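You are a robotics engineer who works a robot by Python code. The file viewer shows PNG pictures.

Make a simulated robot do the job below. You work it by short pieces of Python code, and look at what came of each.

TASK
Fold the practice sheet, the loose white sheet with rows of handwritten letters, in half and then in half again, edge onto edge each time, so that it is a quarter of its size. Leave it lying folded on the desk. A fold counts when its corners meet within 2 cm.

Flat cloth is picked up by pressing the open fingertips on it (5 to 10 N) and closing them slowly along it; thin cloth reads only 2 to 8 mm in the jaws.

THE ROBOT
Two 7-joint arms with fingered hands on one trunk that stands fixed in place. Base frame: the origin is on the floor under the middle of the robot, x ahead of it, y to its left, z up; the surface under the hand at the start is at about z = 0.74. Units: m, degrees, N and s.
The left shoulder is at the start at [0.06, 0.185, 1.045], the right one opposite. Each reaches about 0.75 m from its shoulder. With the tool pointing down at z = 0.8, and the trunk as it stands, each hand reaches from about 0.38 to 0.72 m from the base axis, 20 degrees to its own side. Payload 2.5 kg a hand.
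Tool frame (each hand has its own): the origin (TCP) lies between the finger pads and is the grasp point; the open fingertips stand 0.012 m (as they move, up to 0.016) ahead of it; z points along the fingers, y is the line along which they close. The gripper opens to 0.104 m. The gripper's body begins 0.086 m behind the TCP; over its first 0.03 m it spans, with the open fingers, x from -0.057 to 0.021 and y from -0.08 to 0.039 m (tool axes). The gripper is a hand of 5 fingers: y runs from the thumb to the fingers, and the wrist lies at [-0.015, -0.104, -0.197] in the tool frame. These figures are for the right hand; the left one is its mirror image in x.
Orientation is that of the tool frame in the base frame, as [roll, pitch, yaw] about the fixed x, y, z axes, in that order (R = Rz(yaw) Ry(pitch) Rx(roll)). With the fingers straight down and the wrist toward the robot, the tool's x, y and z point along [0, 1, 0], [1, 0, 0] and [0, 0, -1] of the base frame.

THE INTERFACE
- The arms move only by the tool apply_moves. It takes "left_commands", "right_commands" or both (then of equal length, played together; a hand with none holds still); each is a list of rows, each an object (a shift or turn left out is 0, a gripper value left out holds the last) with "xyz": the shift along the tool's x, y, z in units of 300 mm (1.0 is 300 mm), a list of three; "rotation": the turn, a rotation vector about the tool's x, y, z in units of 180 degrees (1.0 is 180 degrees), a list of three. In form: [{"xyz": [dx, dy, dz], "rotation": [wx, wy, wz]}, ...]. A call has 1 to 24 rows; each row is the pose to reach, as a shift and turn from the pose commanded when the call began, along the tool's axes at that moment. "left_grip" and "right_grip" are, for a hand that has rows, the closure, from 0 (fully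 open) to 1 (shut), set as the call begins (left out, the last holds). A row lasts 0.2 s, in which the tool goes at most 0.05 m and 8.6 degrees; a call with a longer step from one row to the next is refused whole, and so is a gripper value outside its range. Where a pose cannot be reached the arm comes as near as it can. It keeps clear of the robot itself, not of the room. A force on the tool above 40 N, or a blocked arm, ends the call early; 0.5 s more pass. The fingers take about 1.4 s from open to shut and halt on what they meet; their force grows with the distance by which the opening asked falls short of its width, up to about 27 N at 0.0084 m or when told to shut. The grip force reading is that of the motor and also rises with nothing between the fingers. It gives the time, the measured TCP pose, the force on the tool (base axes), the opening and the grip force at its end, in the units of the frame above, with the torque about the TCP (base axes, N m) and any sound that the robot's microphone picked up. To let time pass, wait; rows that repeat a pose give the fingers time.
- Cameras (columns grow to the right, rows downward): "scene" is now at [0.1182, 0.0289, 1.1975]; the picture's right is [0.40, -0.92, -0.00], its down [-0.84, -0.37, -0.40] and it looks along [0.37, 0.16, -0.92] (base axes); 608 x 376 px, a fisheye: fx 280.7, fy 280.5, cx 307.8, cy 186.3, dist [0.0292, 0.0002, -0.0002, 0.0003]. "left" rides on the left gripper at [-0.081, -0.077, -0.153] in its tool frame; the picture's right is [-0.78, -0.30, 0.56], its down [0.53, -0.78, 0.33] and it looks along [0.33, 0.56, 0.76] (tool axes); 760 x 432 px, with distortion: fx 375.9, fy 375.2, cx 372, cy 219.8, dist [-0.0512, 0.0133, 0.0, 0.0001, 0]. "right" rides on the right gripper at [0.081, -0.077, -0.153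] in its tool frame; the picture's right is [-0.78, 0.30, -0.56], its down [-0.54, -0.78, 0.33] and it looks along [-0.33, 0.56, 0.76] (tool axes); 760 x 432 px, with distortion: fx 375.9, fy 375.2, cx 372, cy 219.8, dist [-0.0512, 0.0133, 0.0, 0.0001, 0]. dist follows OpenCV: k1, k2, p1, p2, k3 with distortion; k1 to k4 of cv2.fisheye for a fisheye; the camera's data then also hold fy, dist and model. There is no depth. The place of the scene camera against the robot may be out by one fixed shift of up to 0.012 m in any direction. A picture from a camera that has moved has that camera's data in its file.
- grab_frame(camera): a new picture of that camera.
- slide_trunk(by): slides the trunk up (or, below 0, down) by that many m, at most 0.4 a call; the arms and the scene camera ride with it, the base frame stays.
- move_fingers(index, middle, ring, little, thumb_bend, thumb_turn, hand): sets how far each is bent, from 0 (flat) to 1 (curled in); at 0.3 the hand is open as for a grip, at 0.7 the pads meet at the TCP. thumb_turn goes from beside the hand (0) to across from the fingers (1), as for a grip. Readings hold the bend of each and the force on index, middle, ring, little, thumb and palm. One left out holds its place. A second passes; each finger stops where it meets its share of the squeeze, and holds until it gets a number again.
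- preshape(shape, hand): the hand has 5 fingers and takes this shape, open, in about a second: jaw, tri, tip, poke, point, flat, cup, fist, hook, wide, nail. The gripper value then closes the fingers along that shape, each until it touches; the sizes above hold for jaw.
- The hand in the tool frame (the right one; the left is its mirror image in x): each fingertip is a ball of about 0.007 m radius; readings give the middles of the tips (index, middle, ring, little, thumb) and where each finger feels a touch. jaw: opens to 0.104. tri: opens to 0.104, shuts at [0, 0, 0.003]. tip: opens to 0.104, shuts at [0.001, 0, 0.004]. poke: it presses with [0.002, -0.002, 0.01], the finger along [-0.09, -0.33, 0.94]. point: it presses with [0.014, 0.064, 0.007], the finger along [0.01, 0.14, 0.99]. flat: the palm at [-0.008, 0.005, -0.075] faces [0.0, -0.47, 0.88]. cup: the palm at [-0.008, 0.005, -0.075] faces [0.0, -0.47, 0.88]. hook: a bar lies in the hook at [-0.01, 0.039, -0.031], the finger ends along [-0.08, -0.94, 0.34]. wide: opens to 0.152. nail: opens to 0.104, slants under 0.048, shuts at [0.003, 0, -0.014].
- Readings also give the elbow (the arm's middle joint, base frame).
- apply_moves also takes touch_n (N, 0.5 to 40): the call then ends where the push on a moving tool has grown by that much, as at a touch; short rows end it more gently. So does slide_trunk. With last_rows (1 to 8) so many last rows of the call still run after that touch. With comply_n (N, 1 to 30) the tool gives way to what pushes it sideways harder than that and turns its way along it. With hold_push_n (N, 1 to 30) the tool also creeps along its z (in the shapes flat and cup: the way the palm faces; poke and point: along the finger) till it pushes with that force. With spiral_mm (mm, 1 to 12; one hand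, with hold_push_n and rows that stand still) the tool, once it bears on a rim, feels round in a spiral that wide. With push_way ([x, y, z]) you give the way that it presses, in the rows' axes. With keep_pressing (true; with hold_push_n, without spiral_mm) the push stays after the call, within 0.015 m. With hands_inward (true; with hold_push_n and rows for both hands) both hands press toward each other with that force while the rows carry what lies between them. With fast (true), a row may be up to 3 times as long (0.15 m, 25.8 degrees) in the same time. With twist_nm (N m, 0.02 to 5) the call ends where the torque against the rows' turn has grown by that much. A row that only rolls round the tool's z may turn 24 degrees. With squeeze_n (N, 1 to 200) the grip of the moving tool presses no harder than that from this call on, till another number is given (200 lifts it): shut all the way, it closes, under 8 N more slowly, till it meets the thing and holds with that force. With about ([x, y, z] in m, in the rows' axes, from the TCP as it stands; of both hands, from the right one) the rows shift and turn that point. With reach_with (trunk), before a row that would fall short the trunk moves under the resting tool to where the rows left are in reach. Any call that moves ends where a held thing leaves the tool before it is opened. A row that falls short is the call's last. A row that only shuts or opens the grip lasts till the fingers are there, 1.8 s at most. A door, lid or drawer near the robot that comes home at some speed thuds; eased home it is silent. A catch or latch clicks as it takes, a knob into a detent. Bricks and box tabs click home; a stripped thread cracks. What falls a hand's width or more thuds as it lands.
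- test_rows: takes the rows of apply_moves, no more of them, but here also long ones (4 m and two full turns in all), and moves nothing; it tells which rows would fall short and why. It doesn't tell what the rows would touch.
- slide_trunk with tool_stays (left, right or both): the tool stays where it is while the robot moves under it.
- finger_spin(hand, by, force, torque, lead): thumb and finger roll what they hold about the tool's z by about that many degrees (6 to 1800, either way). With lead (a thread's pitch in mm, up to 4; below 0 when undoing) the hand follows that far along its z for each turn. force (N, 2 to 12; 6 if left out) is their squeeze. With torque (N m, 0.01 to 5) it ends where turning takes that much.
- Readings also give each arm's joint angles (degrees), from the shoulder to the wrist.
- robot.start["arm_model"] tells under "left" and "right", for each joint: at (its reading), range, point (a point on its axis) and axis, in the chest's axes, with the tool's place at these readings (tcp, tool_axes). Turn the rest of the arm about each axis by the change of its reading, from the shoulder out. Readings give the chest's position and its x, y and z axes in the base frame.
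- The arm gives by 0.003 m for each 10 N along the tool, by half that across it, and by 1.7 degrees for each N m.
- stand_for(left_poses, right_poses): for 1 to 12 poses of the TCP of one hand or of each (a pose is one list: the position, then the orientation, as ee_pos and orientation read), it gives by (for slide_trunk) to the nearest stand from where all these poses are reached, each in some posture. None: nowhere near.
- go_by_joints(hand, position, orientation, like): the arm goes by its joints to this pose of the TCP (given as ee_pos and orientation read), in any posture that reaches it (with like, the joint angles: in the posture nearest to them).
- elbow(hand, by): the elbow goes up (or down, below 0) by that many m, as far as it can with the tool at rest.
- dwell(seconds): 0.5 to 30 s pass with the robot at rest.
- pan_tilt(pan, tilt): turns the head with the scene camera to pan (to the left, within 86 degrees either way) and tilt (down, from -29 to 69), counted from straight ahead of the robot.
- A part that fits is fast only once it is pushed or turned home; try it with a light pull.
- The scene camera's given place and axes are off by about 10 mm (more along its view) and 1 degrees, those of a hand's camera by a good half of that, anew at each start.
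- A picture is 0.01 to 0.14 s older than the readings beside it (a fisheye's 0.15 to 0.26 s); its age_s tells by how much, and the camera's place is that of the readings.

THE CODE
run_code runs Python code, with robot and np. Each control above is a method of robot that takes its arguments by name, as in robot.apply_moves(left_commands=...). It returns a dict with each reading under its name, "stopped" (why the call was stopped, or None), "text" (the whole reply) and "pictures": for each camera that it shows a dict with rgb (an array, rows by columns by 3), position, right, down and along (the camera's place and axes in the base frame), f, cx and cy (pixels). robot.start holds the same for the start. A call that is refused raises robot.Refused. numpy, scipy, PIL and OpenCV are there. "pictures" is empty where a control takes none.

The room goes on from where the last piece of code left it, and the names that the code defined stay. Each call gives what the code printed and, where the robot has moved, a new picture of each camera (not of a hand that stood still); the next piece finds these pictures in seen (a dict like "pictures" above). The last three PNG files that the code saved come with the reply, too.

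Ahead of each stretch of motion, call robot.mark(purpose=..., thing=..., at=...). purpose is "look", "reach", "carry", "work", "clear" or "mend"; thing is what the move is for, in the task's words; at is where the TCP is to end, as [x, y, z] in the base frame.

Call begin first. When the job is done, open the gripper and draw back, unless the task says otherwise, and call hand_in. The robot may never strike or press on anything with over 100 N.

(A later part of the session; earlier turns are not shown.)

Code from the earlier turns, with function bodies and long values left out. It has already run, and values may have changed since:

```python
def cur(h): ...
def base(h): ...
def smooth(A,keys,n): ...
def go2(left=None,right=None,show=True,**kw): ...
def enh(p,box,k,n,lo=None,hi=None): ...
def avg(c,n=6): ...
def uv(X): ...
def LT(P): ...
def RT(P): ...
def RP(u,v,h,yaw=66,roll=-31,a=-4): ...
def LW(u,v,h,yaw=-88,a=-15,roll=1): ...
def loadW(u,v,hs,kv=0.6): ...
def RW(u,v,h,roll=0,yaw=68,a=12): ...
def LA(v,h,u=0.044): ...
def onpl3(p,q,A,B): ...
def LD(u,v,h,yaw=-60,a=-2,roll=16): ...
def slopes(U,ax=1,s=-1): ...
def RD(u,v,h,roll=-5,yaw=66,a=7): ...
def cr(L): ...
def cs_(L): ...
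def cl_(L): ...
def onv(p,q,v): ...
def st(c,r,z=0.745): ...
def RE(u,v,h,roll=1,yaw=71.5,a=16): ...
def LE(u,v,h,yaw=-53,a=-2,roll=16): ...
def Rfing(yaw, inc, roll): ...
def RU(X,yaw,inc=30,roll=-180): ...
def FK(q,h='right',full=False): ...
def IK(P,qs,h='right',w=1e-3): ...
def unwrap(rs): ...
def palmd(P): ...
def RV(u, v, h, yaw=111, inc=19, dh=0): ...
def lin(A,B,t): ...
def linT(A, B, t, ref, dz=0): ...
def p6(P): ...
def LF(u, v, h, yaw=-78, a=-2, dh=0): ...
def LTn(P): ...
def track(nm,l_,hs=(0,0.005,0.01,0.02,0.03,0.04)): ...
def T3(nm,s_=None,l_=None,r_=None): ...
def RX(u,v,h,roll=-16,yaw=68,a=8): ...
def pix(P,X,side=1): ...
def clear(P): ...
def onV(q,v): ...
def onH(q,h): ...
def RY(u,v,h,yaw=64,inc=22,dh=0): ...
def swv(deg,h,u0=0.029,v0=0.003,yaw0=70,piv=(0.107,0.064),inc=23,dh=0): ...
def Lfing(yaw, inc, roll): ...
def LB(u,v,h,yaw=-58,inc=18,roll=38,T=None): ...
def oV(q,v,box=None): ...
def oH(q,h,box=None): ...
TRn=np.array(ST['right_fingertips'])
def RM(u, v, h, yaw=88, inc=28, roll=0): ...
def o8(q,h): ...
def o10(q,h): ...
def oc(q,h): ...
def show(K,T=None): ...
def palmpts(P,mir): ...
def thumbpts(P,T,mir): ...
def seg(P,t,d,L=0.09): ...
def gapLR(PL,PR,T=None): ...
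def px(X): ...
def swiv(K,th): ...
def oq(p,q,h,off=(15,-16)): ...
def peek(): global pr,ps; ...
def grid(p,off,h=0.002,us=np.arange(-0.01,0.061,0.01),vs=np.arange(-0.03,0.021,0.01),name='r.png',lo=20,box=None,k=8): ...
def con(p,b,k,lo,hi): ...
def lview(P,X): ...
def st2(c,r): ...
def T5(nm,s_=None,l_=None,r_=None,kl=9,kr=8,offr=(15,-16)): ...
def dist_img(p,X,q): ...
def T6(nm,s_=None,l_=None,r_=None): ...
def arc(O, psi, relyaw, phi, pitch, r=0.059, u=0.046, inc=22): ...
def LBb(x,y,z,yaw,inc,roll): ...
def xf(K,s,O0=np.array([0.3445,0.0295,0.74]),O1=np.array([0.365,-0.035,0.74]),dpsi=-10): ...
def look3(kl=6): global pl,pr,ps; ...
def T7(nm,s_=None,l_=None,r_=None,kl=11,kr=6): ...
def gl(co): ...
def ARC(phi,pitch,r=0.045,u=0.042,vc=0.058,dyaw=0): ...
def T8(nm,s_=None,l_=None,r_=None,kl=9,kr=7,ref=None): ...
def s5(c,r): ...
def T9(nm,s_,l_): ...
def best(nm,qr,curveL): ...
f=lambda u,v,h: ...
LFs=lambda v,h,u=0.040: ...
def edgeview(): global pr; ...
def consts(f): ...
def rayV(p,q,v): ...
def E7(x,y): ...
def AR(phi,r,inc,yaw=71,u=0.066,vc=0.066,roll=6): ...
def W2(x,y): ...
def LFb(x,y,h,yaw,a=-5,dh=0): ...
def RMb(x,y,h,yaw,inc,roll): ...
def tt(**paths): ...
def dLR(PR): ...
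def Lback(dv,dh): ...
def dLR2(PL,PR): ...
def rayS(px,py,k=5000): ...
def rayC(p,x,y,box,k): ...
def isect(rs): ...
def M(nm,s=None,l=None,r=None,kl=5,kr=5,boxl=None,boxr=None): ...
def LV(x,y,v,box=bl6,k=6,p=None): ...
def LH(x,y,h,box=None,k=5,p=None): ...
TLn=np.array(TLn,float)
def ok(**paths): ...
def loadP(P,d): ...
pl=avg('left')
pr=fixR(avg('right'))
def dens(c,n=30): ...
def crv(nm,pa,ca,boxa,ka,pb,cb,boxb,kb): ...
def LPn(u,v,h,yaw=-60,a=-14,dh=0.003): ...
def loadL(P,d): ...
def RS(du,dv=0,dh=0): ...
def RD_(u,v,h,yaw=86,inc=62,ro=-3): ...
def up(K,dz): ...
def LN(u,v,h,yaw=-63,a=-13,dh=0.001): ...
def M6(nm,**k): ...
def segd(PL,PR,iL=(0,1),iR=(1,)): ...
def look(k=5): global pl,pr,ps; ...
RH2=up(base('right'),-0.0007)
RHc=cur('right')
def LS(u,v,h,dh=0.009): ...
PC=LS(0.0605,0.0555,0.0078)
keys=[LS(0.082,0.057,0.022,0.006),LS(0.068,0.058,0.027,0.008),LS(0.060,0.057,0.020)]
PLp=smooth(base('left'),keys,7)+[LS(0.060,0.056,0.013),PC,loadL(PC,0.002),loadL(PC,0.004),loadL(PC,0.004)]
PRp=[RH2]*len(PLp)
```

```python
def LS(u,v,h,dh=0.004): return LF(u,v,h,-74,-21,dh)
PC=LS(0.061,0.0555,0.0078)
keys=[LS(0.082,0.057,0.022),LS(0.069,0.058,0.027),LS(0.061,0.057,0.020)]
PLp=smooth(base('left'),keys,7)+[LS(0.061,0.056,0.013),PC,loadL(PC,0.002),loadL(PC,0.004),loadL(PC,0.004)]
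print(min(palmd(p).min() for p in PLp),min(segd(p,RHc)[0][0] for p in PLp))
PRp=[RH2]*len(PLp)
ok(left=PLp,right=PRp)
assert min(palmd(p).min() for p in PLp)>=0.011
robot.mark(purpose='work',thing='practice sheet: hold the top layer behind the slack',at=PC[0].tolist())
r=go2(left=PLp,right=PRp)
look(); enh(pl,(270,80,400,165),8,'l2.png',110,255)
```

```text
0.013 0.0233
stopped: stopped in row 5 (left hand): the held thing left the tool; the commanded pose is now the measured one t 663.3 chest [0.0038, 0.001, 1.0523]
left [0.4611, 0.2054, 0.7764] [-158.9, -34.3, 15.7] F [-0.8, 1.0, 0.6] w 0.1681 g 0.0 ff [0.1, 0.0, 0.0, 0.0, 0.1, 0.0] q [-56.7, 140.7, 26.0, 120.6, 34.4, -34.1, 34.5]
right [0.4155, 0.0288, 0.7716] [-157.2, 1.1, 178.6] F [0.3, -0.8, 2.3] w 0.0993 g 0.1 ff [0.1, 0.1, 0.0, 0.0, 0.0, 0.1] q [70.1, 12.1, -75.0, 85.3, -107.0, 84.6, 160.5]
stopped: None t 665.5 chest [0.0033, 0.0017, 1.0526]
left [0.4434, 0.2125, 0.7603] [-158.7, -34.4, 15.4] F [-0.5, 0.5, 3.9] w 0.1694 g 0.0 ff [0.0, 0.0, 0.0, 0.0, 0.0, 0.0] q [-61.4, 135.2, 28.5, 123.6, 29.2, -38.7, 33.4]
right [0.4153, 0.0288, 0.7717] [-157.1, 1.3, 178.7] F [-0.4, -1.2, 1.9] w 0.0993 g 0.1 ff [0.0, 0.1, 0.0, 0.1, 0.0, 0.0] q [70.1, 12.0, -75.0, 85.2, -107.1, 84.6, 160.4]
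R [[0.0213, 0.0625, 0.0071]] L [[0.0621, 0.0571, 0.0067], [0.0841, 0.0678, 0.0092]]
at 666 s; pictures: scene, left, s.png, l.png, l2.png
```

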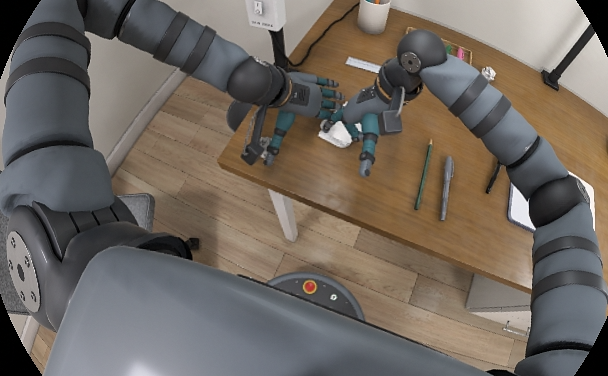

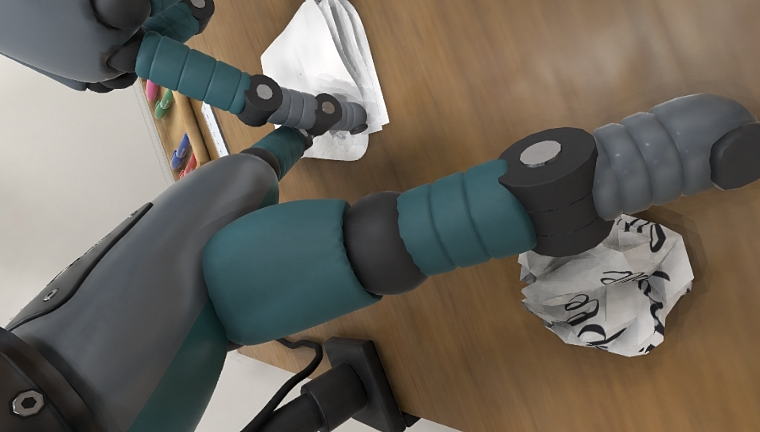

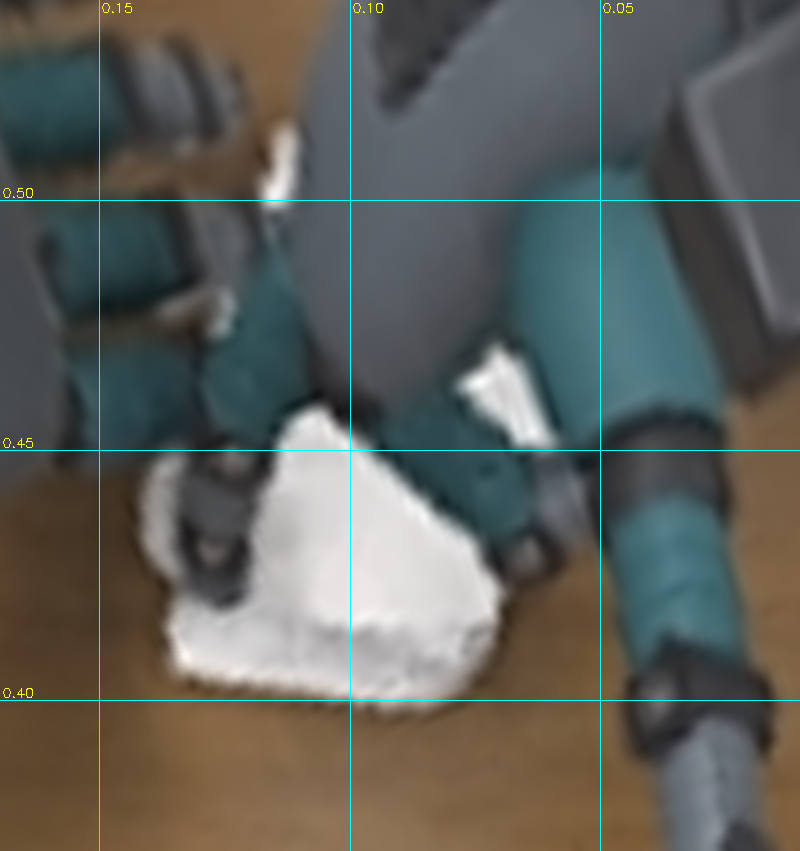

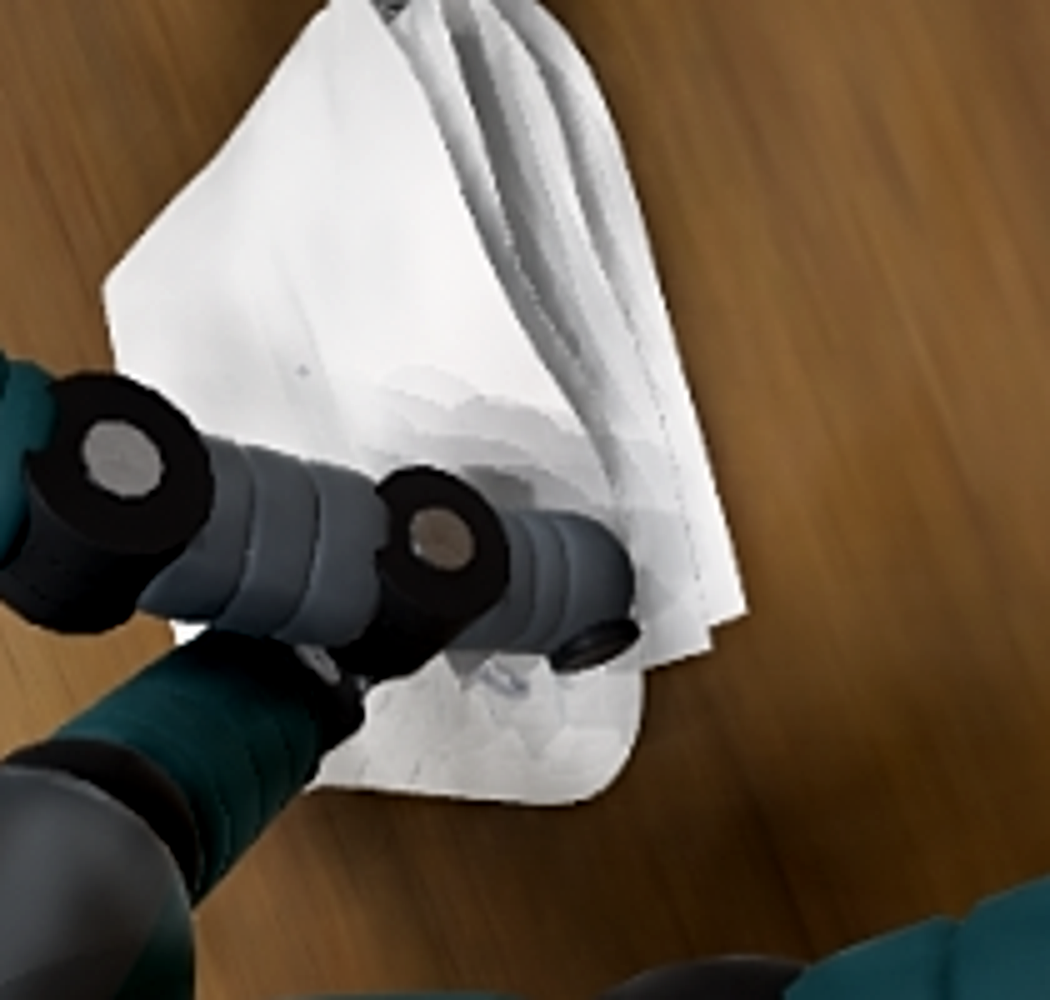

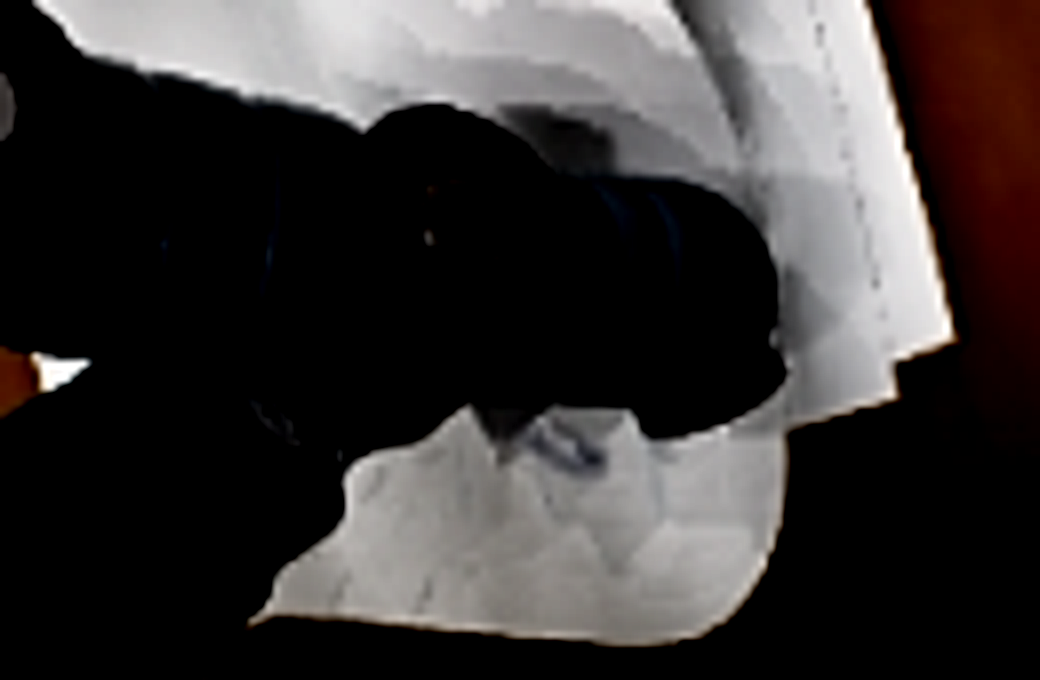

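```python
pl=avg('left',16)
enh(pl,(295,105,385,165),12,'l2.png',60,235)
enh(pr,(420,120,500,200),12,'r2.png',150,255)
print(LH(465,690,0.003),LH(465,690,0.008),LH(450,655,0.003))
```

```text
[0.0502, 0.0683, 0.003] [0.042, 0.0689, 0.008] [0.0517, 0.0642, 0.003]
at 666 s; pictures: l2.png, r2.png
```

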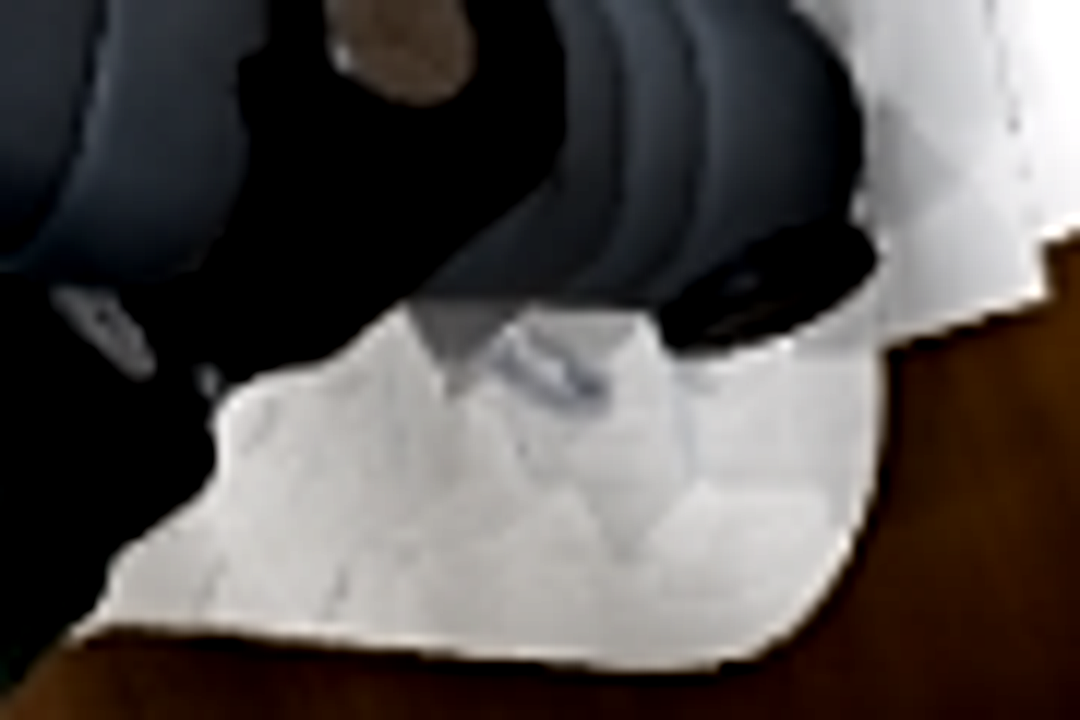

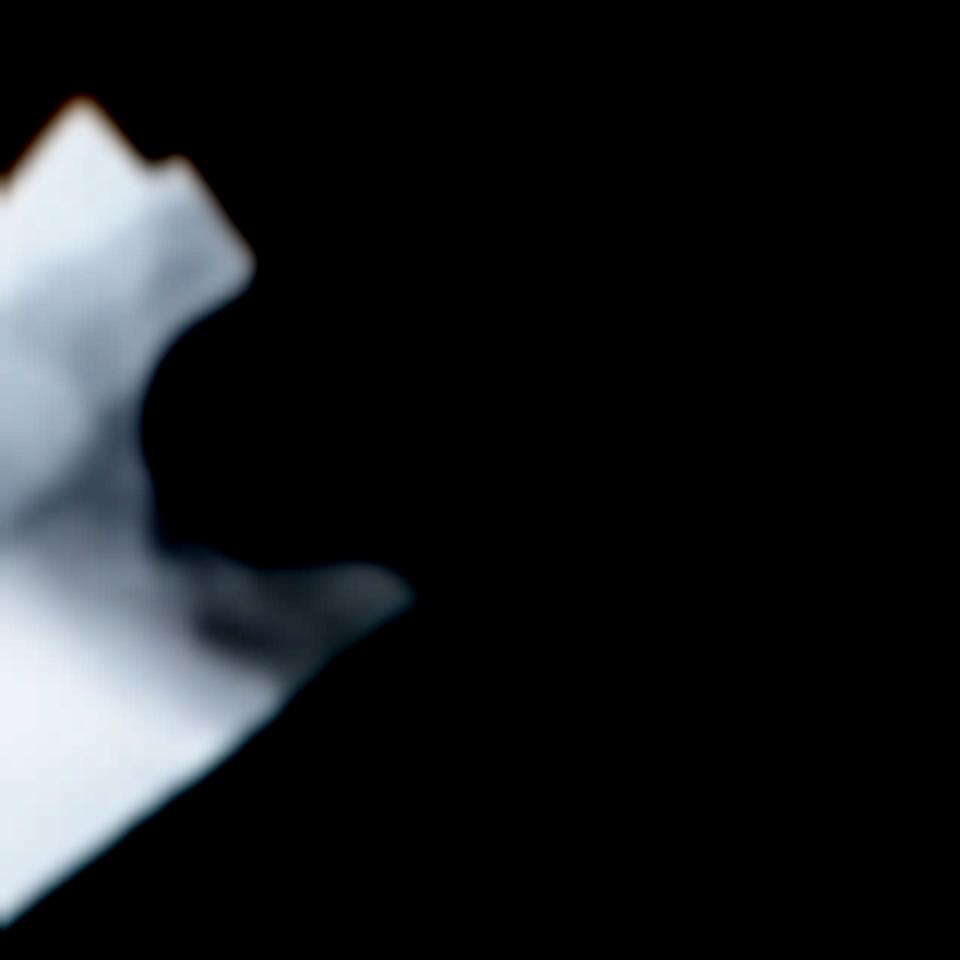

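```python
LHc=cur('left'); LHb=base('left')
def RS(u,v,h): return RD_(u,v,h,yaw=80,inc=62,ro=-3)
keys=[RD_(0.020,0.056,0.016,yaw=85),RD_(0.034,0.036,0.036,yaw=83),RS(0.062,0.030,0.040),RS(0.081,0.043,0.032)]
PRp=smooth(base('right'),keys,11)
for p in PRp: print(np.round(uv(p[0]+p[1]@TRn[1]),4),segd(LHc,p))
for q in [(0.081,0.046,0.007),(0.095,0.048,0.007),(0.112,0.050,0.007)]: print(q,segd(LHc,RS(*q)),tt(right=[RS(*q)]))
PLp=[LHb]*len(PRp)
ok(left=PLp,right=PRp)
robot.mark(purpose='reach',thing='practice sheet: slack at the first fold',at=PRp[-1][0].tolist())
r=go2(left=PLp,right=PRp)
bl=(220,0,430,200)
look()
```

```text
[[0.0209 0.0589 0.0096]] [(np.float64(0.0247), 32, 8), (np.float64(0.0482), 44, 10)]
[[0.02   0.0561 0.0159]] [(np.float64(0.0247), 34, 0), (np.float64(0.0482), 46, 4)]
[[0.0207 0.0512 0.0226]] [(np.float64(0.0256), 36, 0), (np.float64(0.0483), 46, 0)]
[[0.0243 0.0446 0.0292]] [(np.float64(0.0293), 36, 0), (np.float64(0.0495), 46, 0)]
[[0.0315 0.0376 0.0348]] [(np.float64(0.0347), 32, 0), (np.float64(0.0513), 42, 0)]
[[0.0425 0.0322 0.0386]] [(np.float64(0.0399), 24, 0), (np.float64(0.0522), 34, 0)]
[[0.0548 0.0297 0.0402]] [(np.float64(0.0435), 16, 0), (np.float64(0.0515), 26, 0)]
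[[0.065  0.0307 0.0395]] [(np.float64(0.0442), 8, 0), (np.float64(0.0486), 20, 0)]
[[0.0719 0.0345 0.0372]] [(np.float64(0.0421), 4, 0), (np.float64(0.0437), 14, 0)]
[[0.077  0.039  0.0345]] [(np.float64(0.0394), 0, 0), (np.float64(0.0383), 10, 0)]
[[0.081 0.043 0.032]] [(np.float64(0.0376), 0, 0), (np.float64(0.0337), 8, 0)]
(0.081, 0.046, 0.007) [(np.float64(0.0244), 0, 0), (np.float64(0.0229), 0, 0)] every row is in reach
(0.095, 0.048, 0.007) [(np.float64(0.0363), 0, 0), (np.float64(0.0234), 0, 0)] every row is in reach
(0.112, 0.05, 0.007) [(np.float64(0.0524), 0, 0), (np.float64(0.0336), 0, 0)] every row is in reach
stopped: None t 668.1 chest [0.0037, 0.0018, 1.0525]
left [0.4433, 0.2125, 0.7602] [-158.8, -34.5, 15.3] F [-0.2, 0.0, 3.0] w 0.1695 g 0.2 ff [0.0, 0.0, 0.1, 0.0, 0.1, 0.0] q [-61.4, 135.1, 28.5, 123.7, 29.1, -38.8, 33.4]
right [0.4572, -0.0011, 0.7985] [-156.9, 0.6, 172.3] F [0.1, 0.1, -0.5] w 0.0993 g 0.0 ff [0.1, 0.0, 0.1, 0.0, 0.0, 0.1] q [73.9, 13.5, -71.7, 76.7, -104.1, 86.8, 157.0]
R [[0.0802, 0.0446, 0.0334]] L [[0.0618, 0.057, 0.0068], [0.0838, 0.0676, 0.0093]]
at 668 s; pictures: scene, right, r.png, s.png, l.png
```

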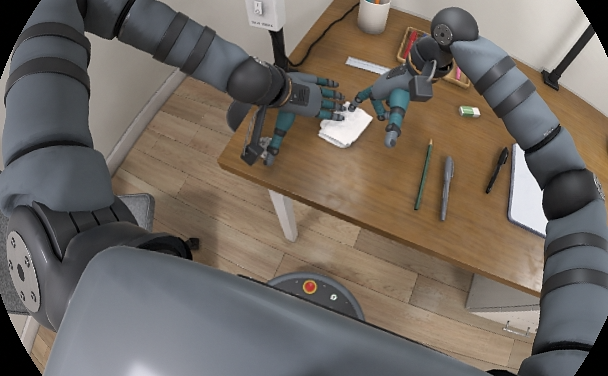

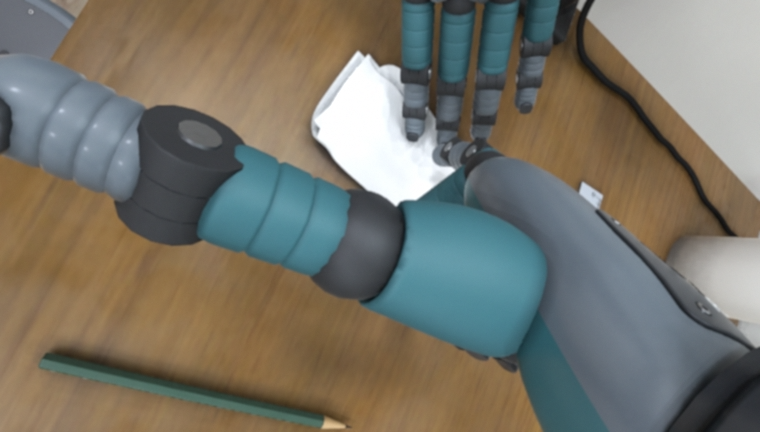

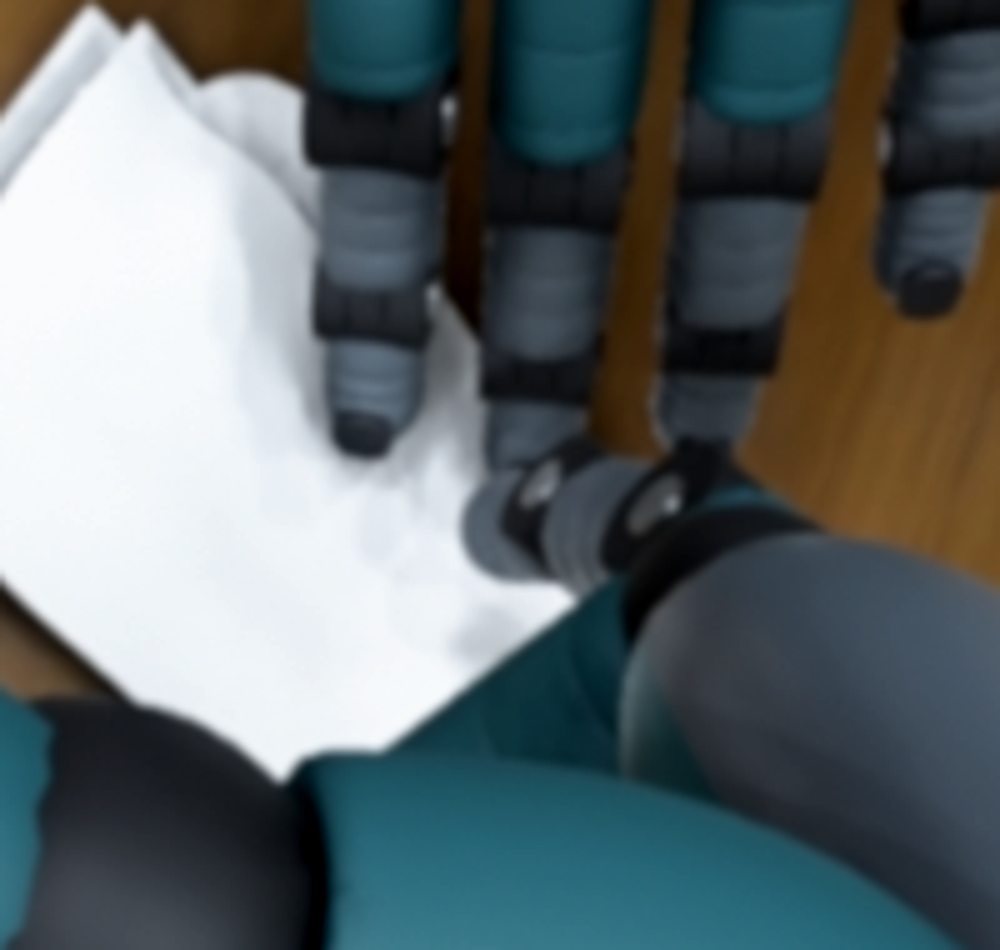

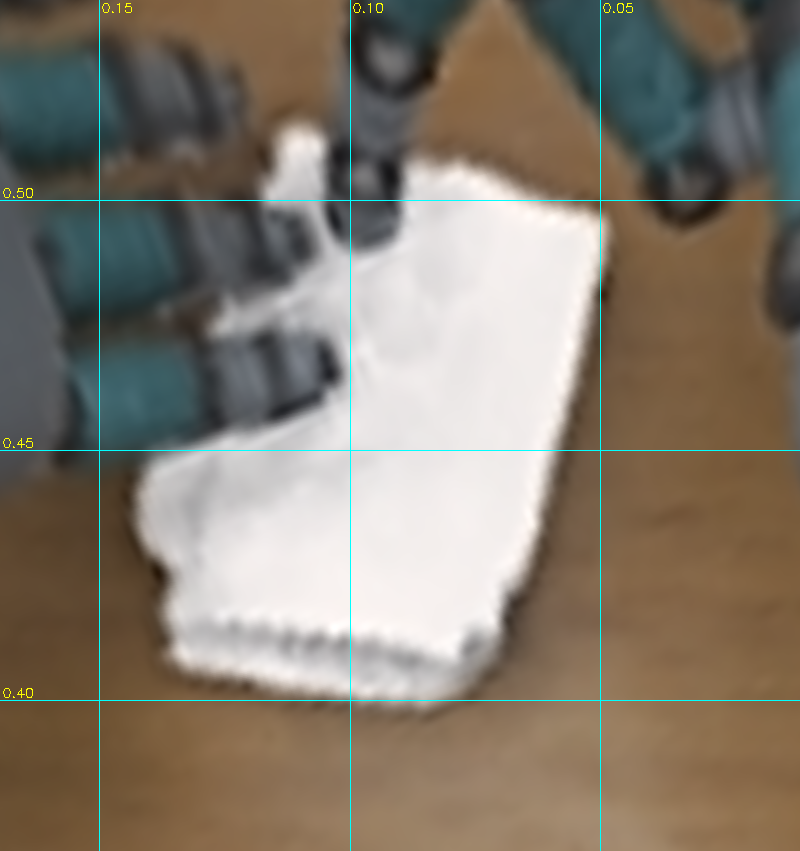

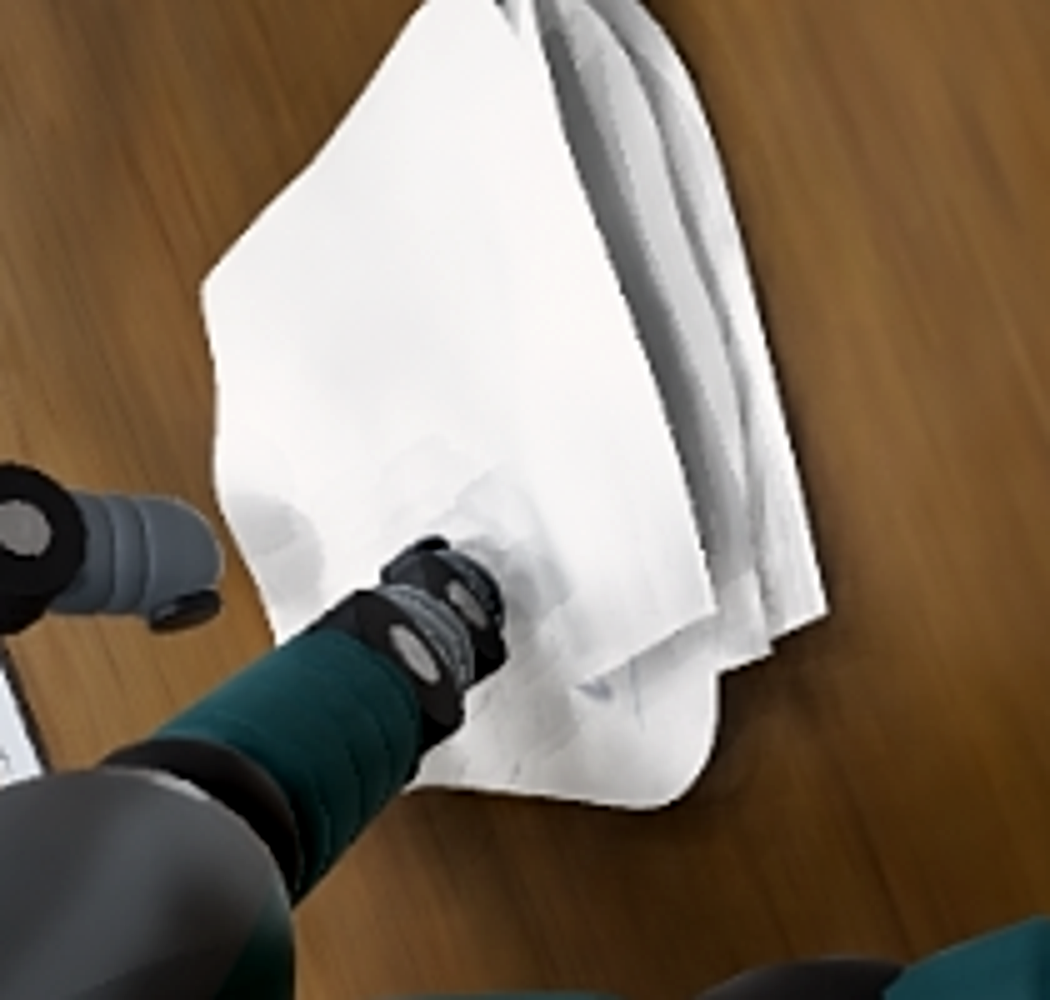

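```python
M('LR',l=(828,612),r=(93,3))
M('LL',l=(718,610),r=(143,18))
M('UR',l=(772,652),r=(143,18))
M('ULr',l=(690,790),r=(245,70))
M('O',l=(201,288),s=(607,215))
print('UL',LH(690,790,0.003),LH(690,790,0.006),'UR',LH(772,652,0.003),LH(772,652,0.007))
enh(pr,(300,35,480,215),6,'r2.png',150,255)
enh(pl,(250,0,400,170),6,'l2.png',150,255)
```

```text
LR [0.0019, 0.0692, 0.0038] [0.0009, 0.0009]
LL [0.0075, 0.0673, 0.0121] [0.0012, 0.0012]
UR [0.0078, 0.0715, 0.0064] [0.0009, 0.0009]
ULr [0.0232, 0.0805, 0.0063] [0.0016, 0.0016]
O [0.1065, 0.0041, 0.0073] [0.002, 0.002]
UL [0.0299, 0.0818, 0.003] [0.0255, 0.0818, 0.006] UR [0.0114, 0.0706, 0.003] [0.0062, 0.0709, 0.007]
at 668 s; pictures: r2.png, l2.png
```

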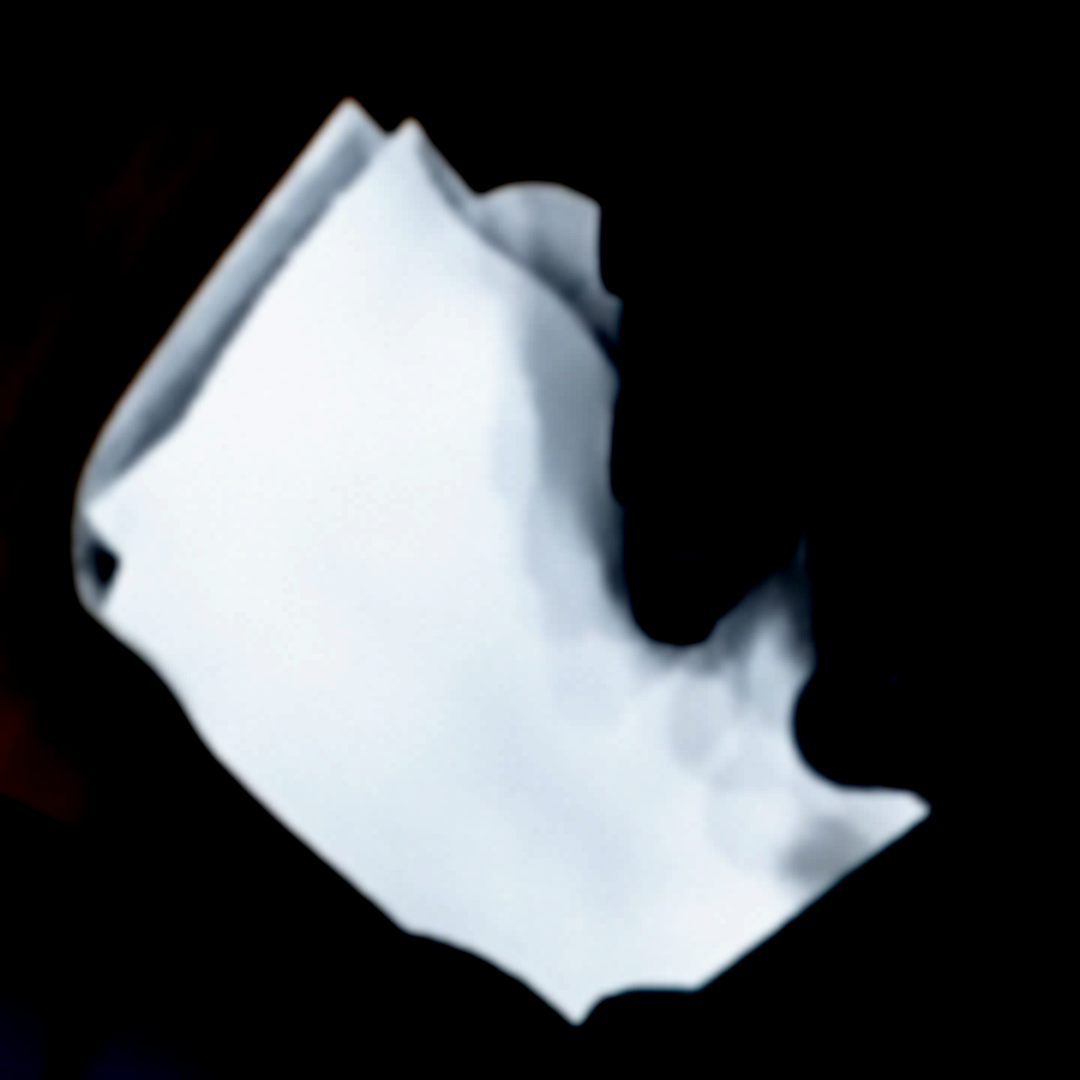

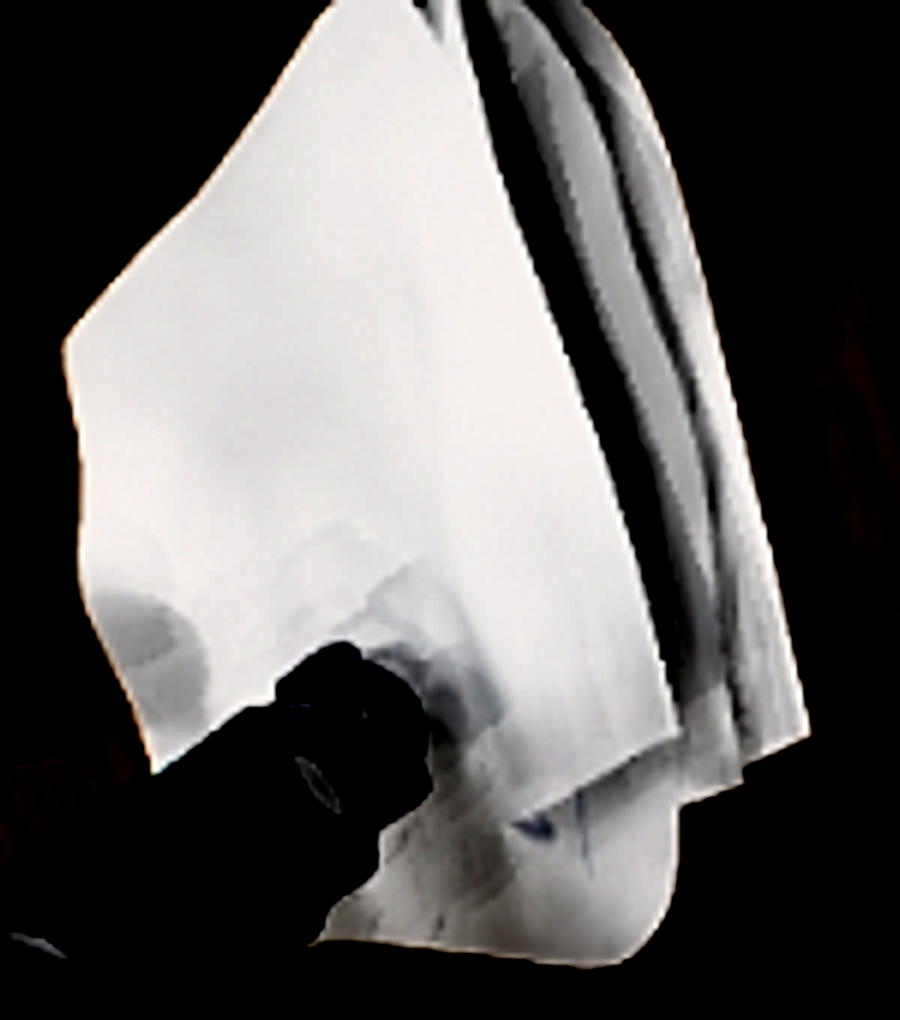

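```python
def LQ(u,v,h,yaw=-68,a=-17,dh=0.003): return LF(u,v,h,yaw,a,dh)
keys=[LS(0.061,0.058,0.014),LQ(0.056,0.072,0.036,-71,-19),LQ(0.040,0.086,0.050)]
PLp=smooth(base('left'),keys,9)
PRp=smooth(base('right'),[RS(0.068,0.030,0.052),RS(0.052,0.025,0.066)],9)
print(min(palmd(p).min() for p in PLp),min(min(d[0] for d in segd(a,b)) for a,b in zip(PLp,PRp)))
ok(left=PLp,right=PRp)
robot.mark(purpose='mend',thing='practice sheet: open the top pocket again',at=PLp[-1][0].tolist())
r=go2(left=PLp,right=PRp)
bl=(260,0,470,200); bR3=(300,50,500,240)
look()
```

```text
0.017 0.0337
stopped: stopped in row 7 (left hand): the held thing left the tool; the commanded pose is now the measured one t 669.9 chest [0.0042, 0.0007, 1.0526]
left [0.4393, 0.2275, 0.7885] [-160.5, -31.6, 18.8] F [0.2, 0.5, -1.3] w 0.1683 g 0.0 ff [0.1, 0.0, 0.0, 0.0, 0.1, 0.1] q [-49.8, 133.5, 22.1, 125.3, 40.2, -32.9, 27.6]
right [0.4415, -0.0109, 0.8193] [-156.9, 0.6, 172.3] F [-1.0, -0.5, 1.1] w 0.0993 g 0.0 ff [0.0, 0.0, 0.0, 0.1, 0.0, 0.0] q [74.9, 17.1, -70.3, 84.5, -102.4, 89.7, 161.2]
stopped: None t 671.2 chest [0.0037, 0.001, 1.0526]
left [0.4226, 0.2427, 0.7967] [-163.5, -31.0, 22.2] F [0.3, -0.2, 0.9] w 0.1683 g 0.0 ff [0.0, 0.1, 0.0, 0.0, 0.0, 0.0] q [-43.6, 127.3, 17.1, 128.7, 40.3, -31.6, 25.5]
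right [0.4249, -0.0108, 0.8328] [-157.0, 0.9, 172.2] F [0.2, 0.1, -0.2] w 0.0993 g 0.1 ff [0.0, 0.0, 0.0, 0.0, 0.0, 0.0] q [75.5, 18.8, -69.5, 90.2, -101.7, 91.3, 165.0]
R [[0.0517, 0.0272, 0.068]] L [[0.04, 0.0842, 0.0495], [0.062, 0.0964, 0.052]]
at 671 s; pictures: scene, right, left, r.png, s.png, l.png
```

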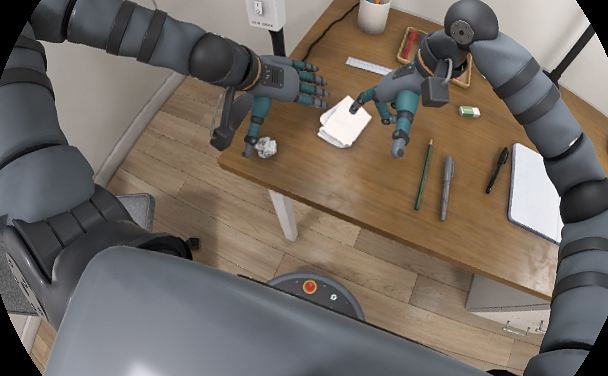

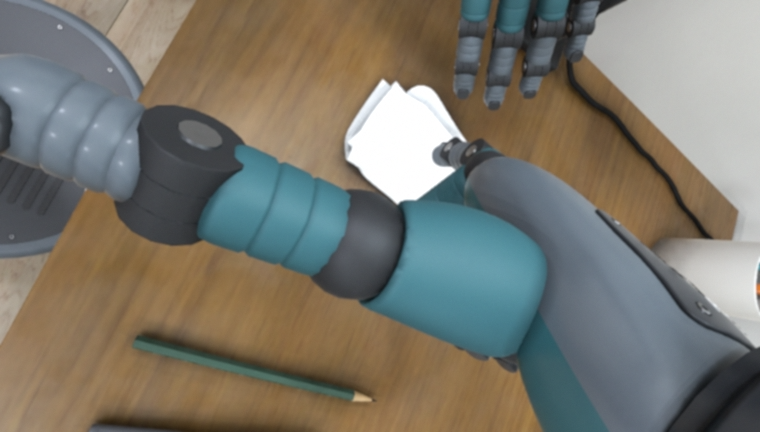

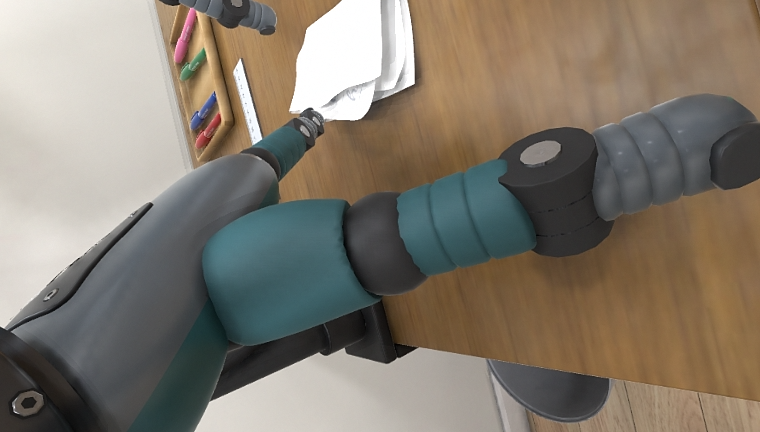

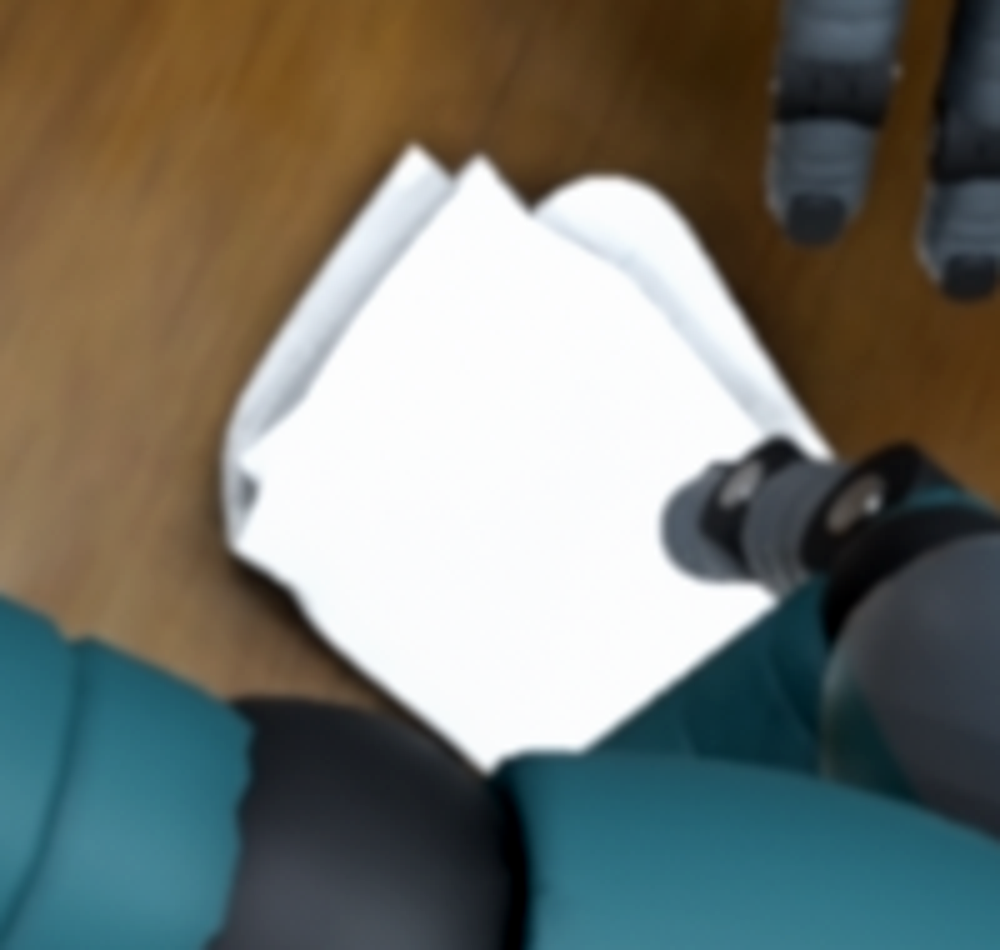

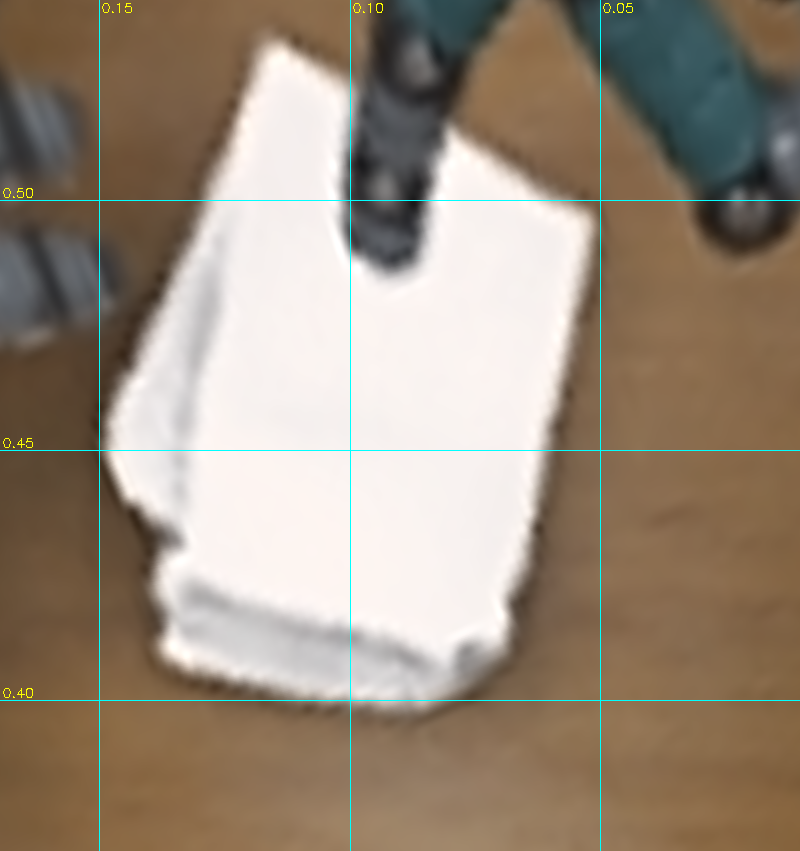

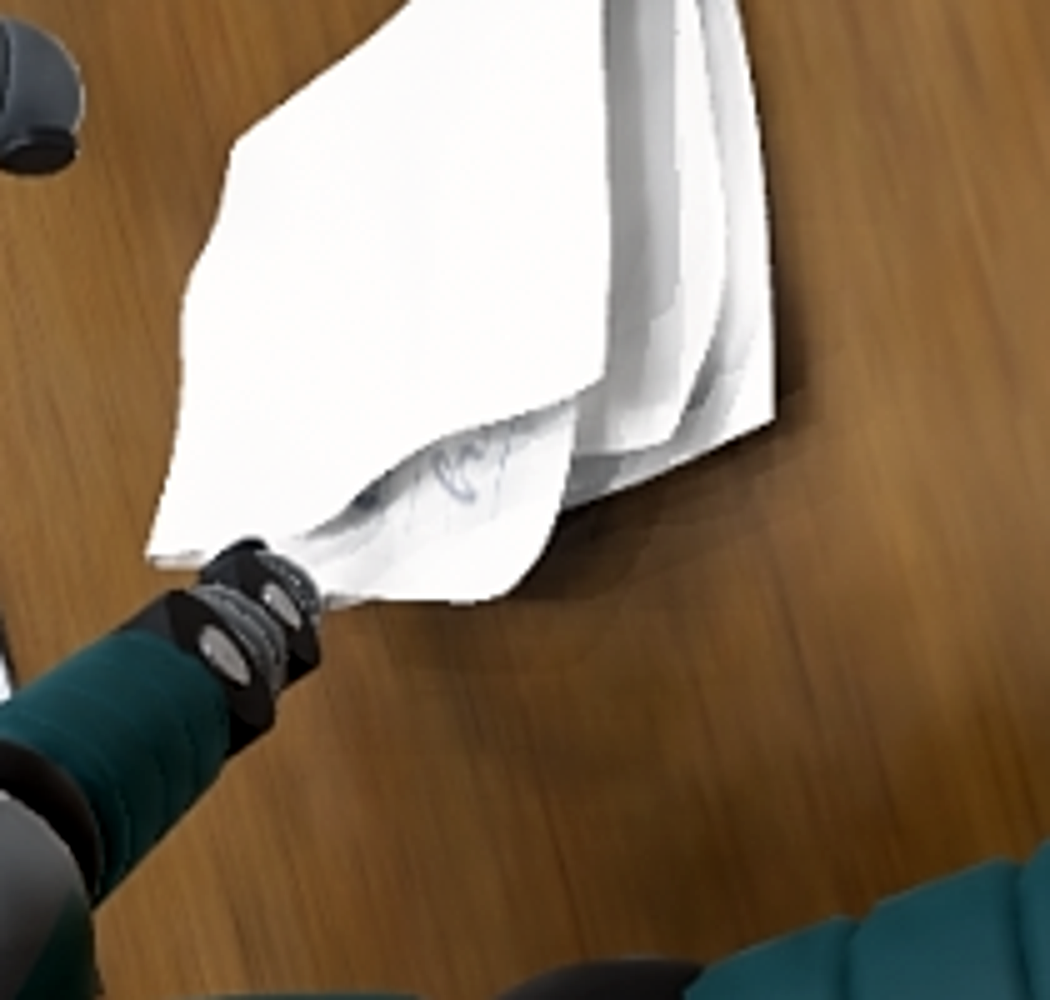

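```python
LR_=M('LR',l=(774,419),r=(414,143),s=(158,655))
LL_=M('LL',l=(604,378),r=(480,152))
UR_=M('UR',l=(672,443),s=(152,580))
UL_=M('UL',l=(522,582),r=(612,175))
CL_=M('CL',l=(147,555),s=(268,35))
O_=M('O',l=(234,145),s=(598,213))
crv('LL open',pl,[(540,402),(480,424),(430,445),(380,478),(330,520)],bl,5,pr,[(480,152),(535,215),(580,243),(625,268),(690,345),(765,432)],bR3,5)
crv('UL open',pl,[(470,602),(400,601),(340,606)],bl,5,pr,[(612,175),(660,190),(700,240),(760,340),(832,455)],bR3,5)
crv('LL near',pl,[(607,300),(610,200),(605,100),(604,10)],bl,5,pr,[(480,152),(400,250),(330,360),(305,398),(262,480),(240,545)],bR3,5)
import itertools
P4=dict(LR=LR_,UR=UR_,UL=UL_,LL=LL_)
for a,b in itertools.combinations(P4,2): print(a,b,round(np.linalg.norm(P4[a]-P4[b])*1000,1),round(np.linalg.norm((P4[a]-P4[b])[:2])*1000,1))
enh(pl,(280,0,430,135),7,'l2.png',120,255)
```

```text
LR [-0.0012, 0.0686, 0.0071] [0.0017, 0.0005, 0.0022]
LL [0.0049, 0.0643, 0.0261] [0.001, 0.001]
UR [0.0082, 0.0694, 0.0134] [0.0, 0.0]
UL [0.0236, 0.082, 0.0239] [0.0007, 0.0007]
CL [0.1028, 0.0675, 0.0322] [0.001, 0.001]
O [0.1075, 0.006, 0.0064] [0.002, 0.002]
LL open [[0.0137, 0.0644, 0.0272, 0.0], [0.0228, 0.065, 0.0289, 0.0], [0.0298, 0.0661, 0.0313, 0.0], [0.0433, 0.0674, 0.0298, 0.0], [0.0621, 0.0696, 0.0261, 0.0]]
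UL open [[0.0314, 0.0837, 0.0267, 0.0], [0.0469, 0.0818, 0.0265, 0.0], [0.0659, 0.0802, 0.0238, 0.0]]
LL near [[0.0063, 0.055, 0.0225, 0.0], [0.0072, 0.0444, 0.0202, 0.0], [0.0089, 0.0334, 0.0182, 0.0], [0.0104, 0.0234, 0.016, 0.0]]
LR UR 11.3 9.4
LR UL 32.8 28.2
LR LL 20.5 7.5
UR UL 22.6 19.9
UR LL 14.1 6.0
UL LL 25.8 25.7
at 671 s; pictures: l2.png
```

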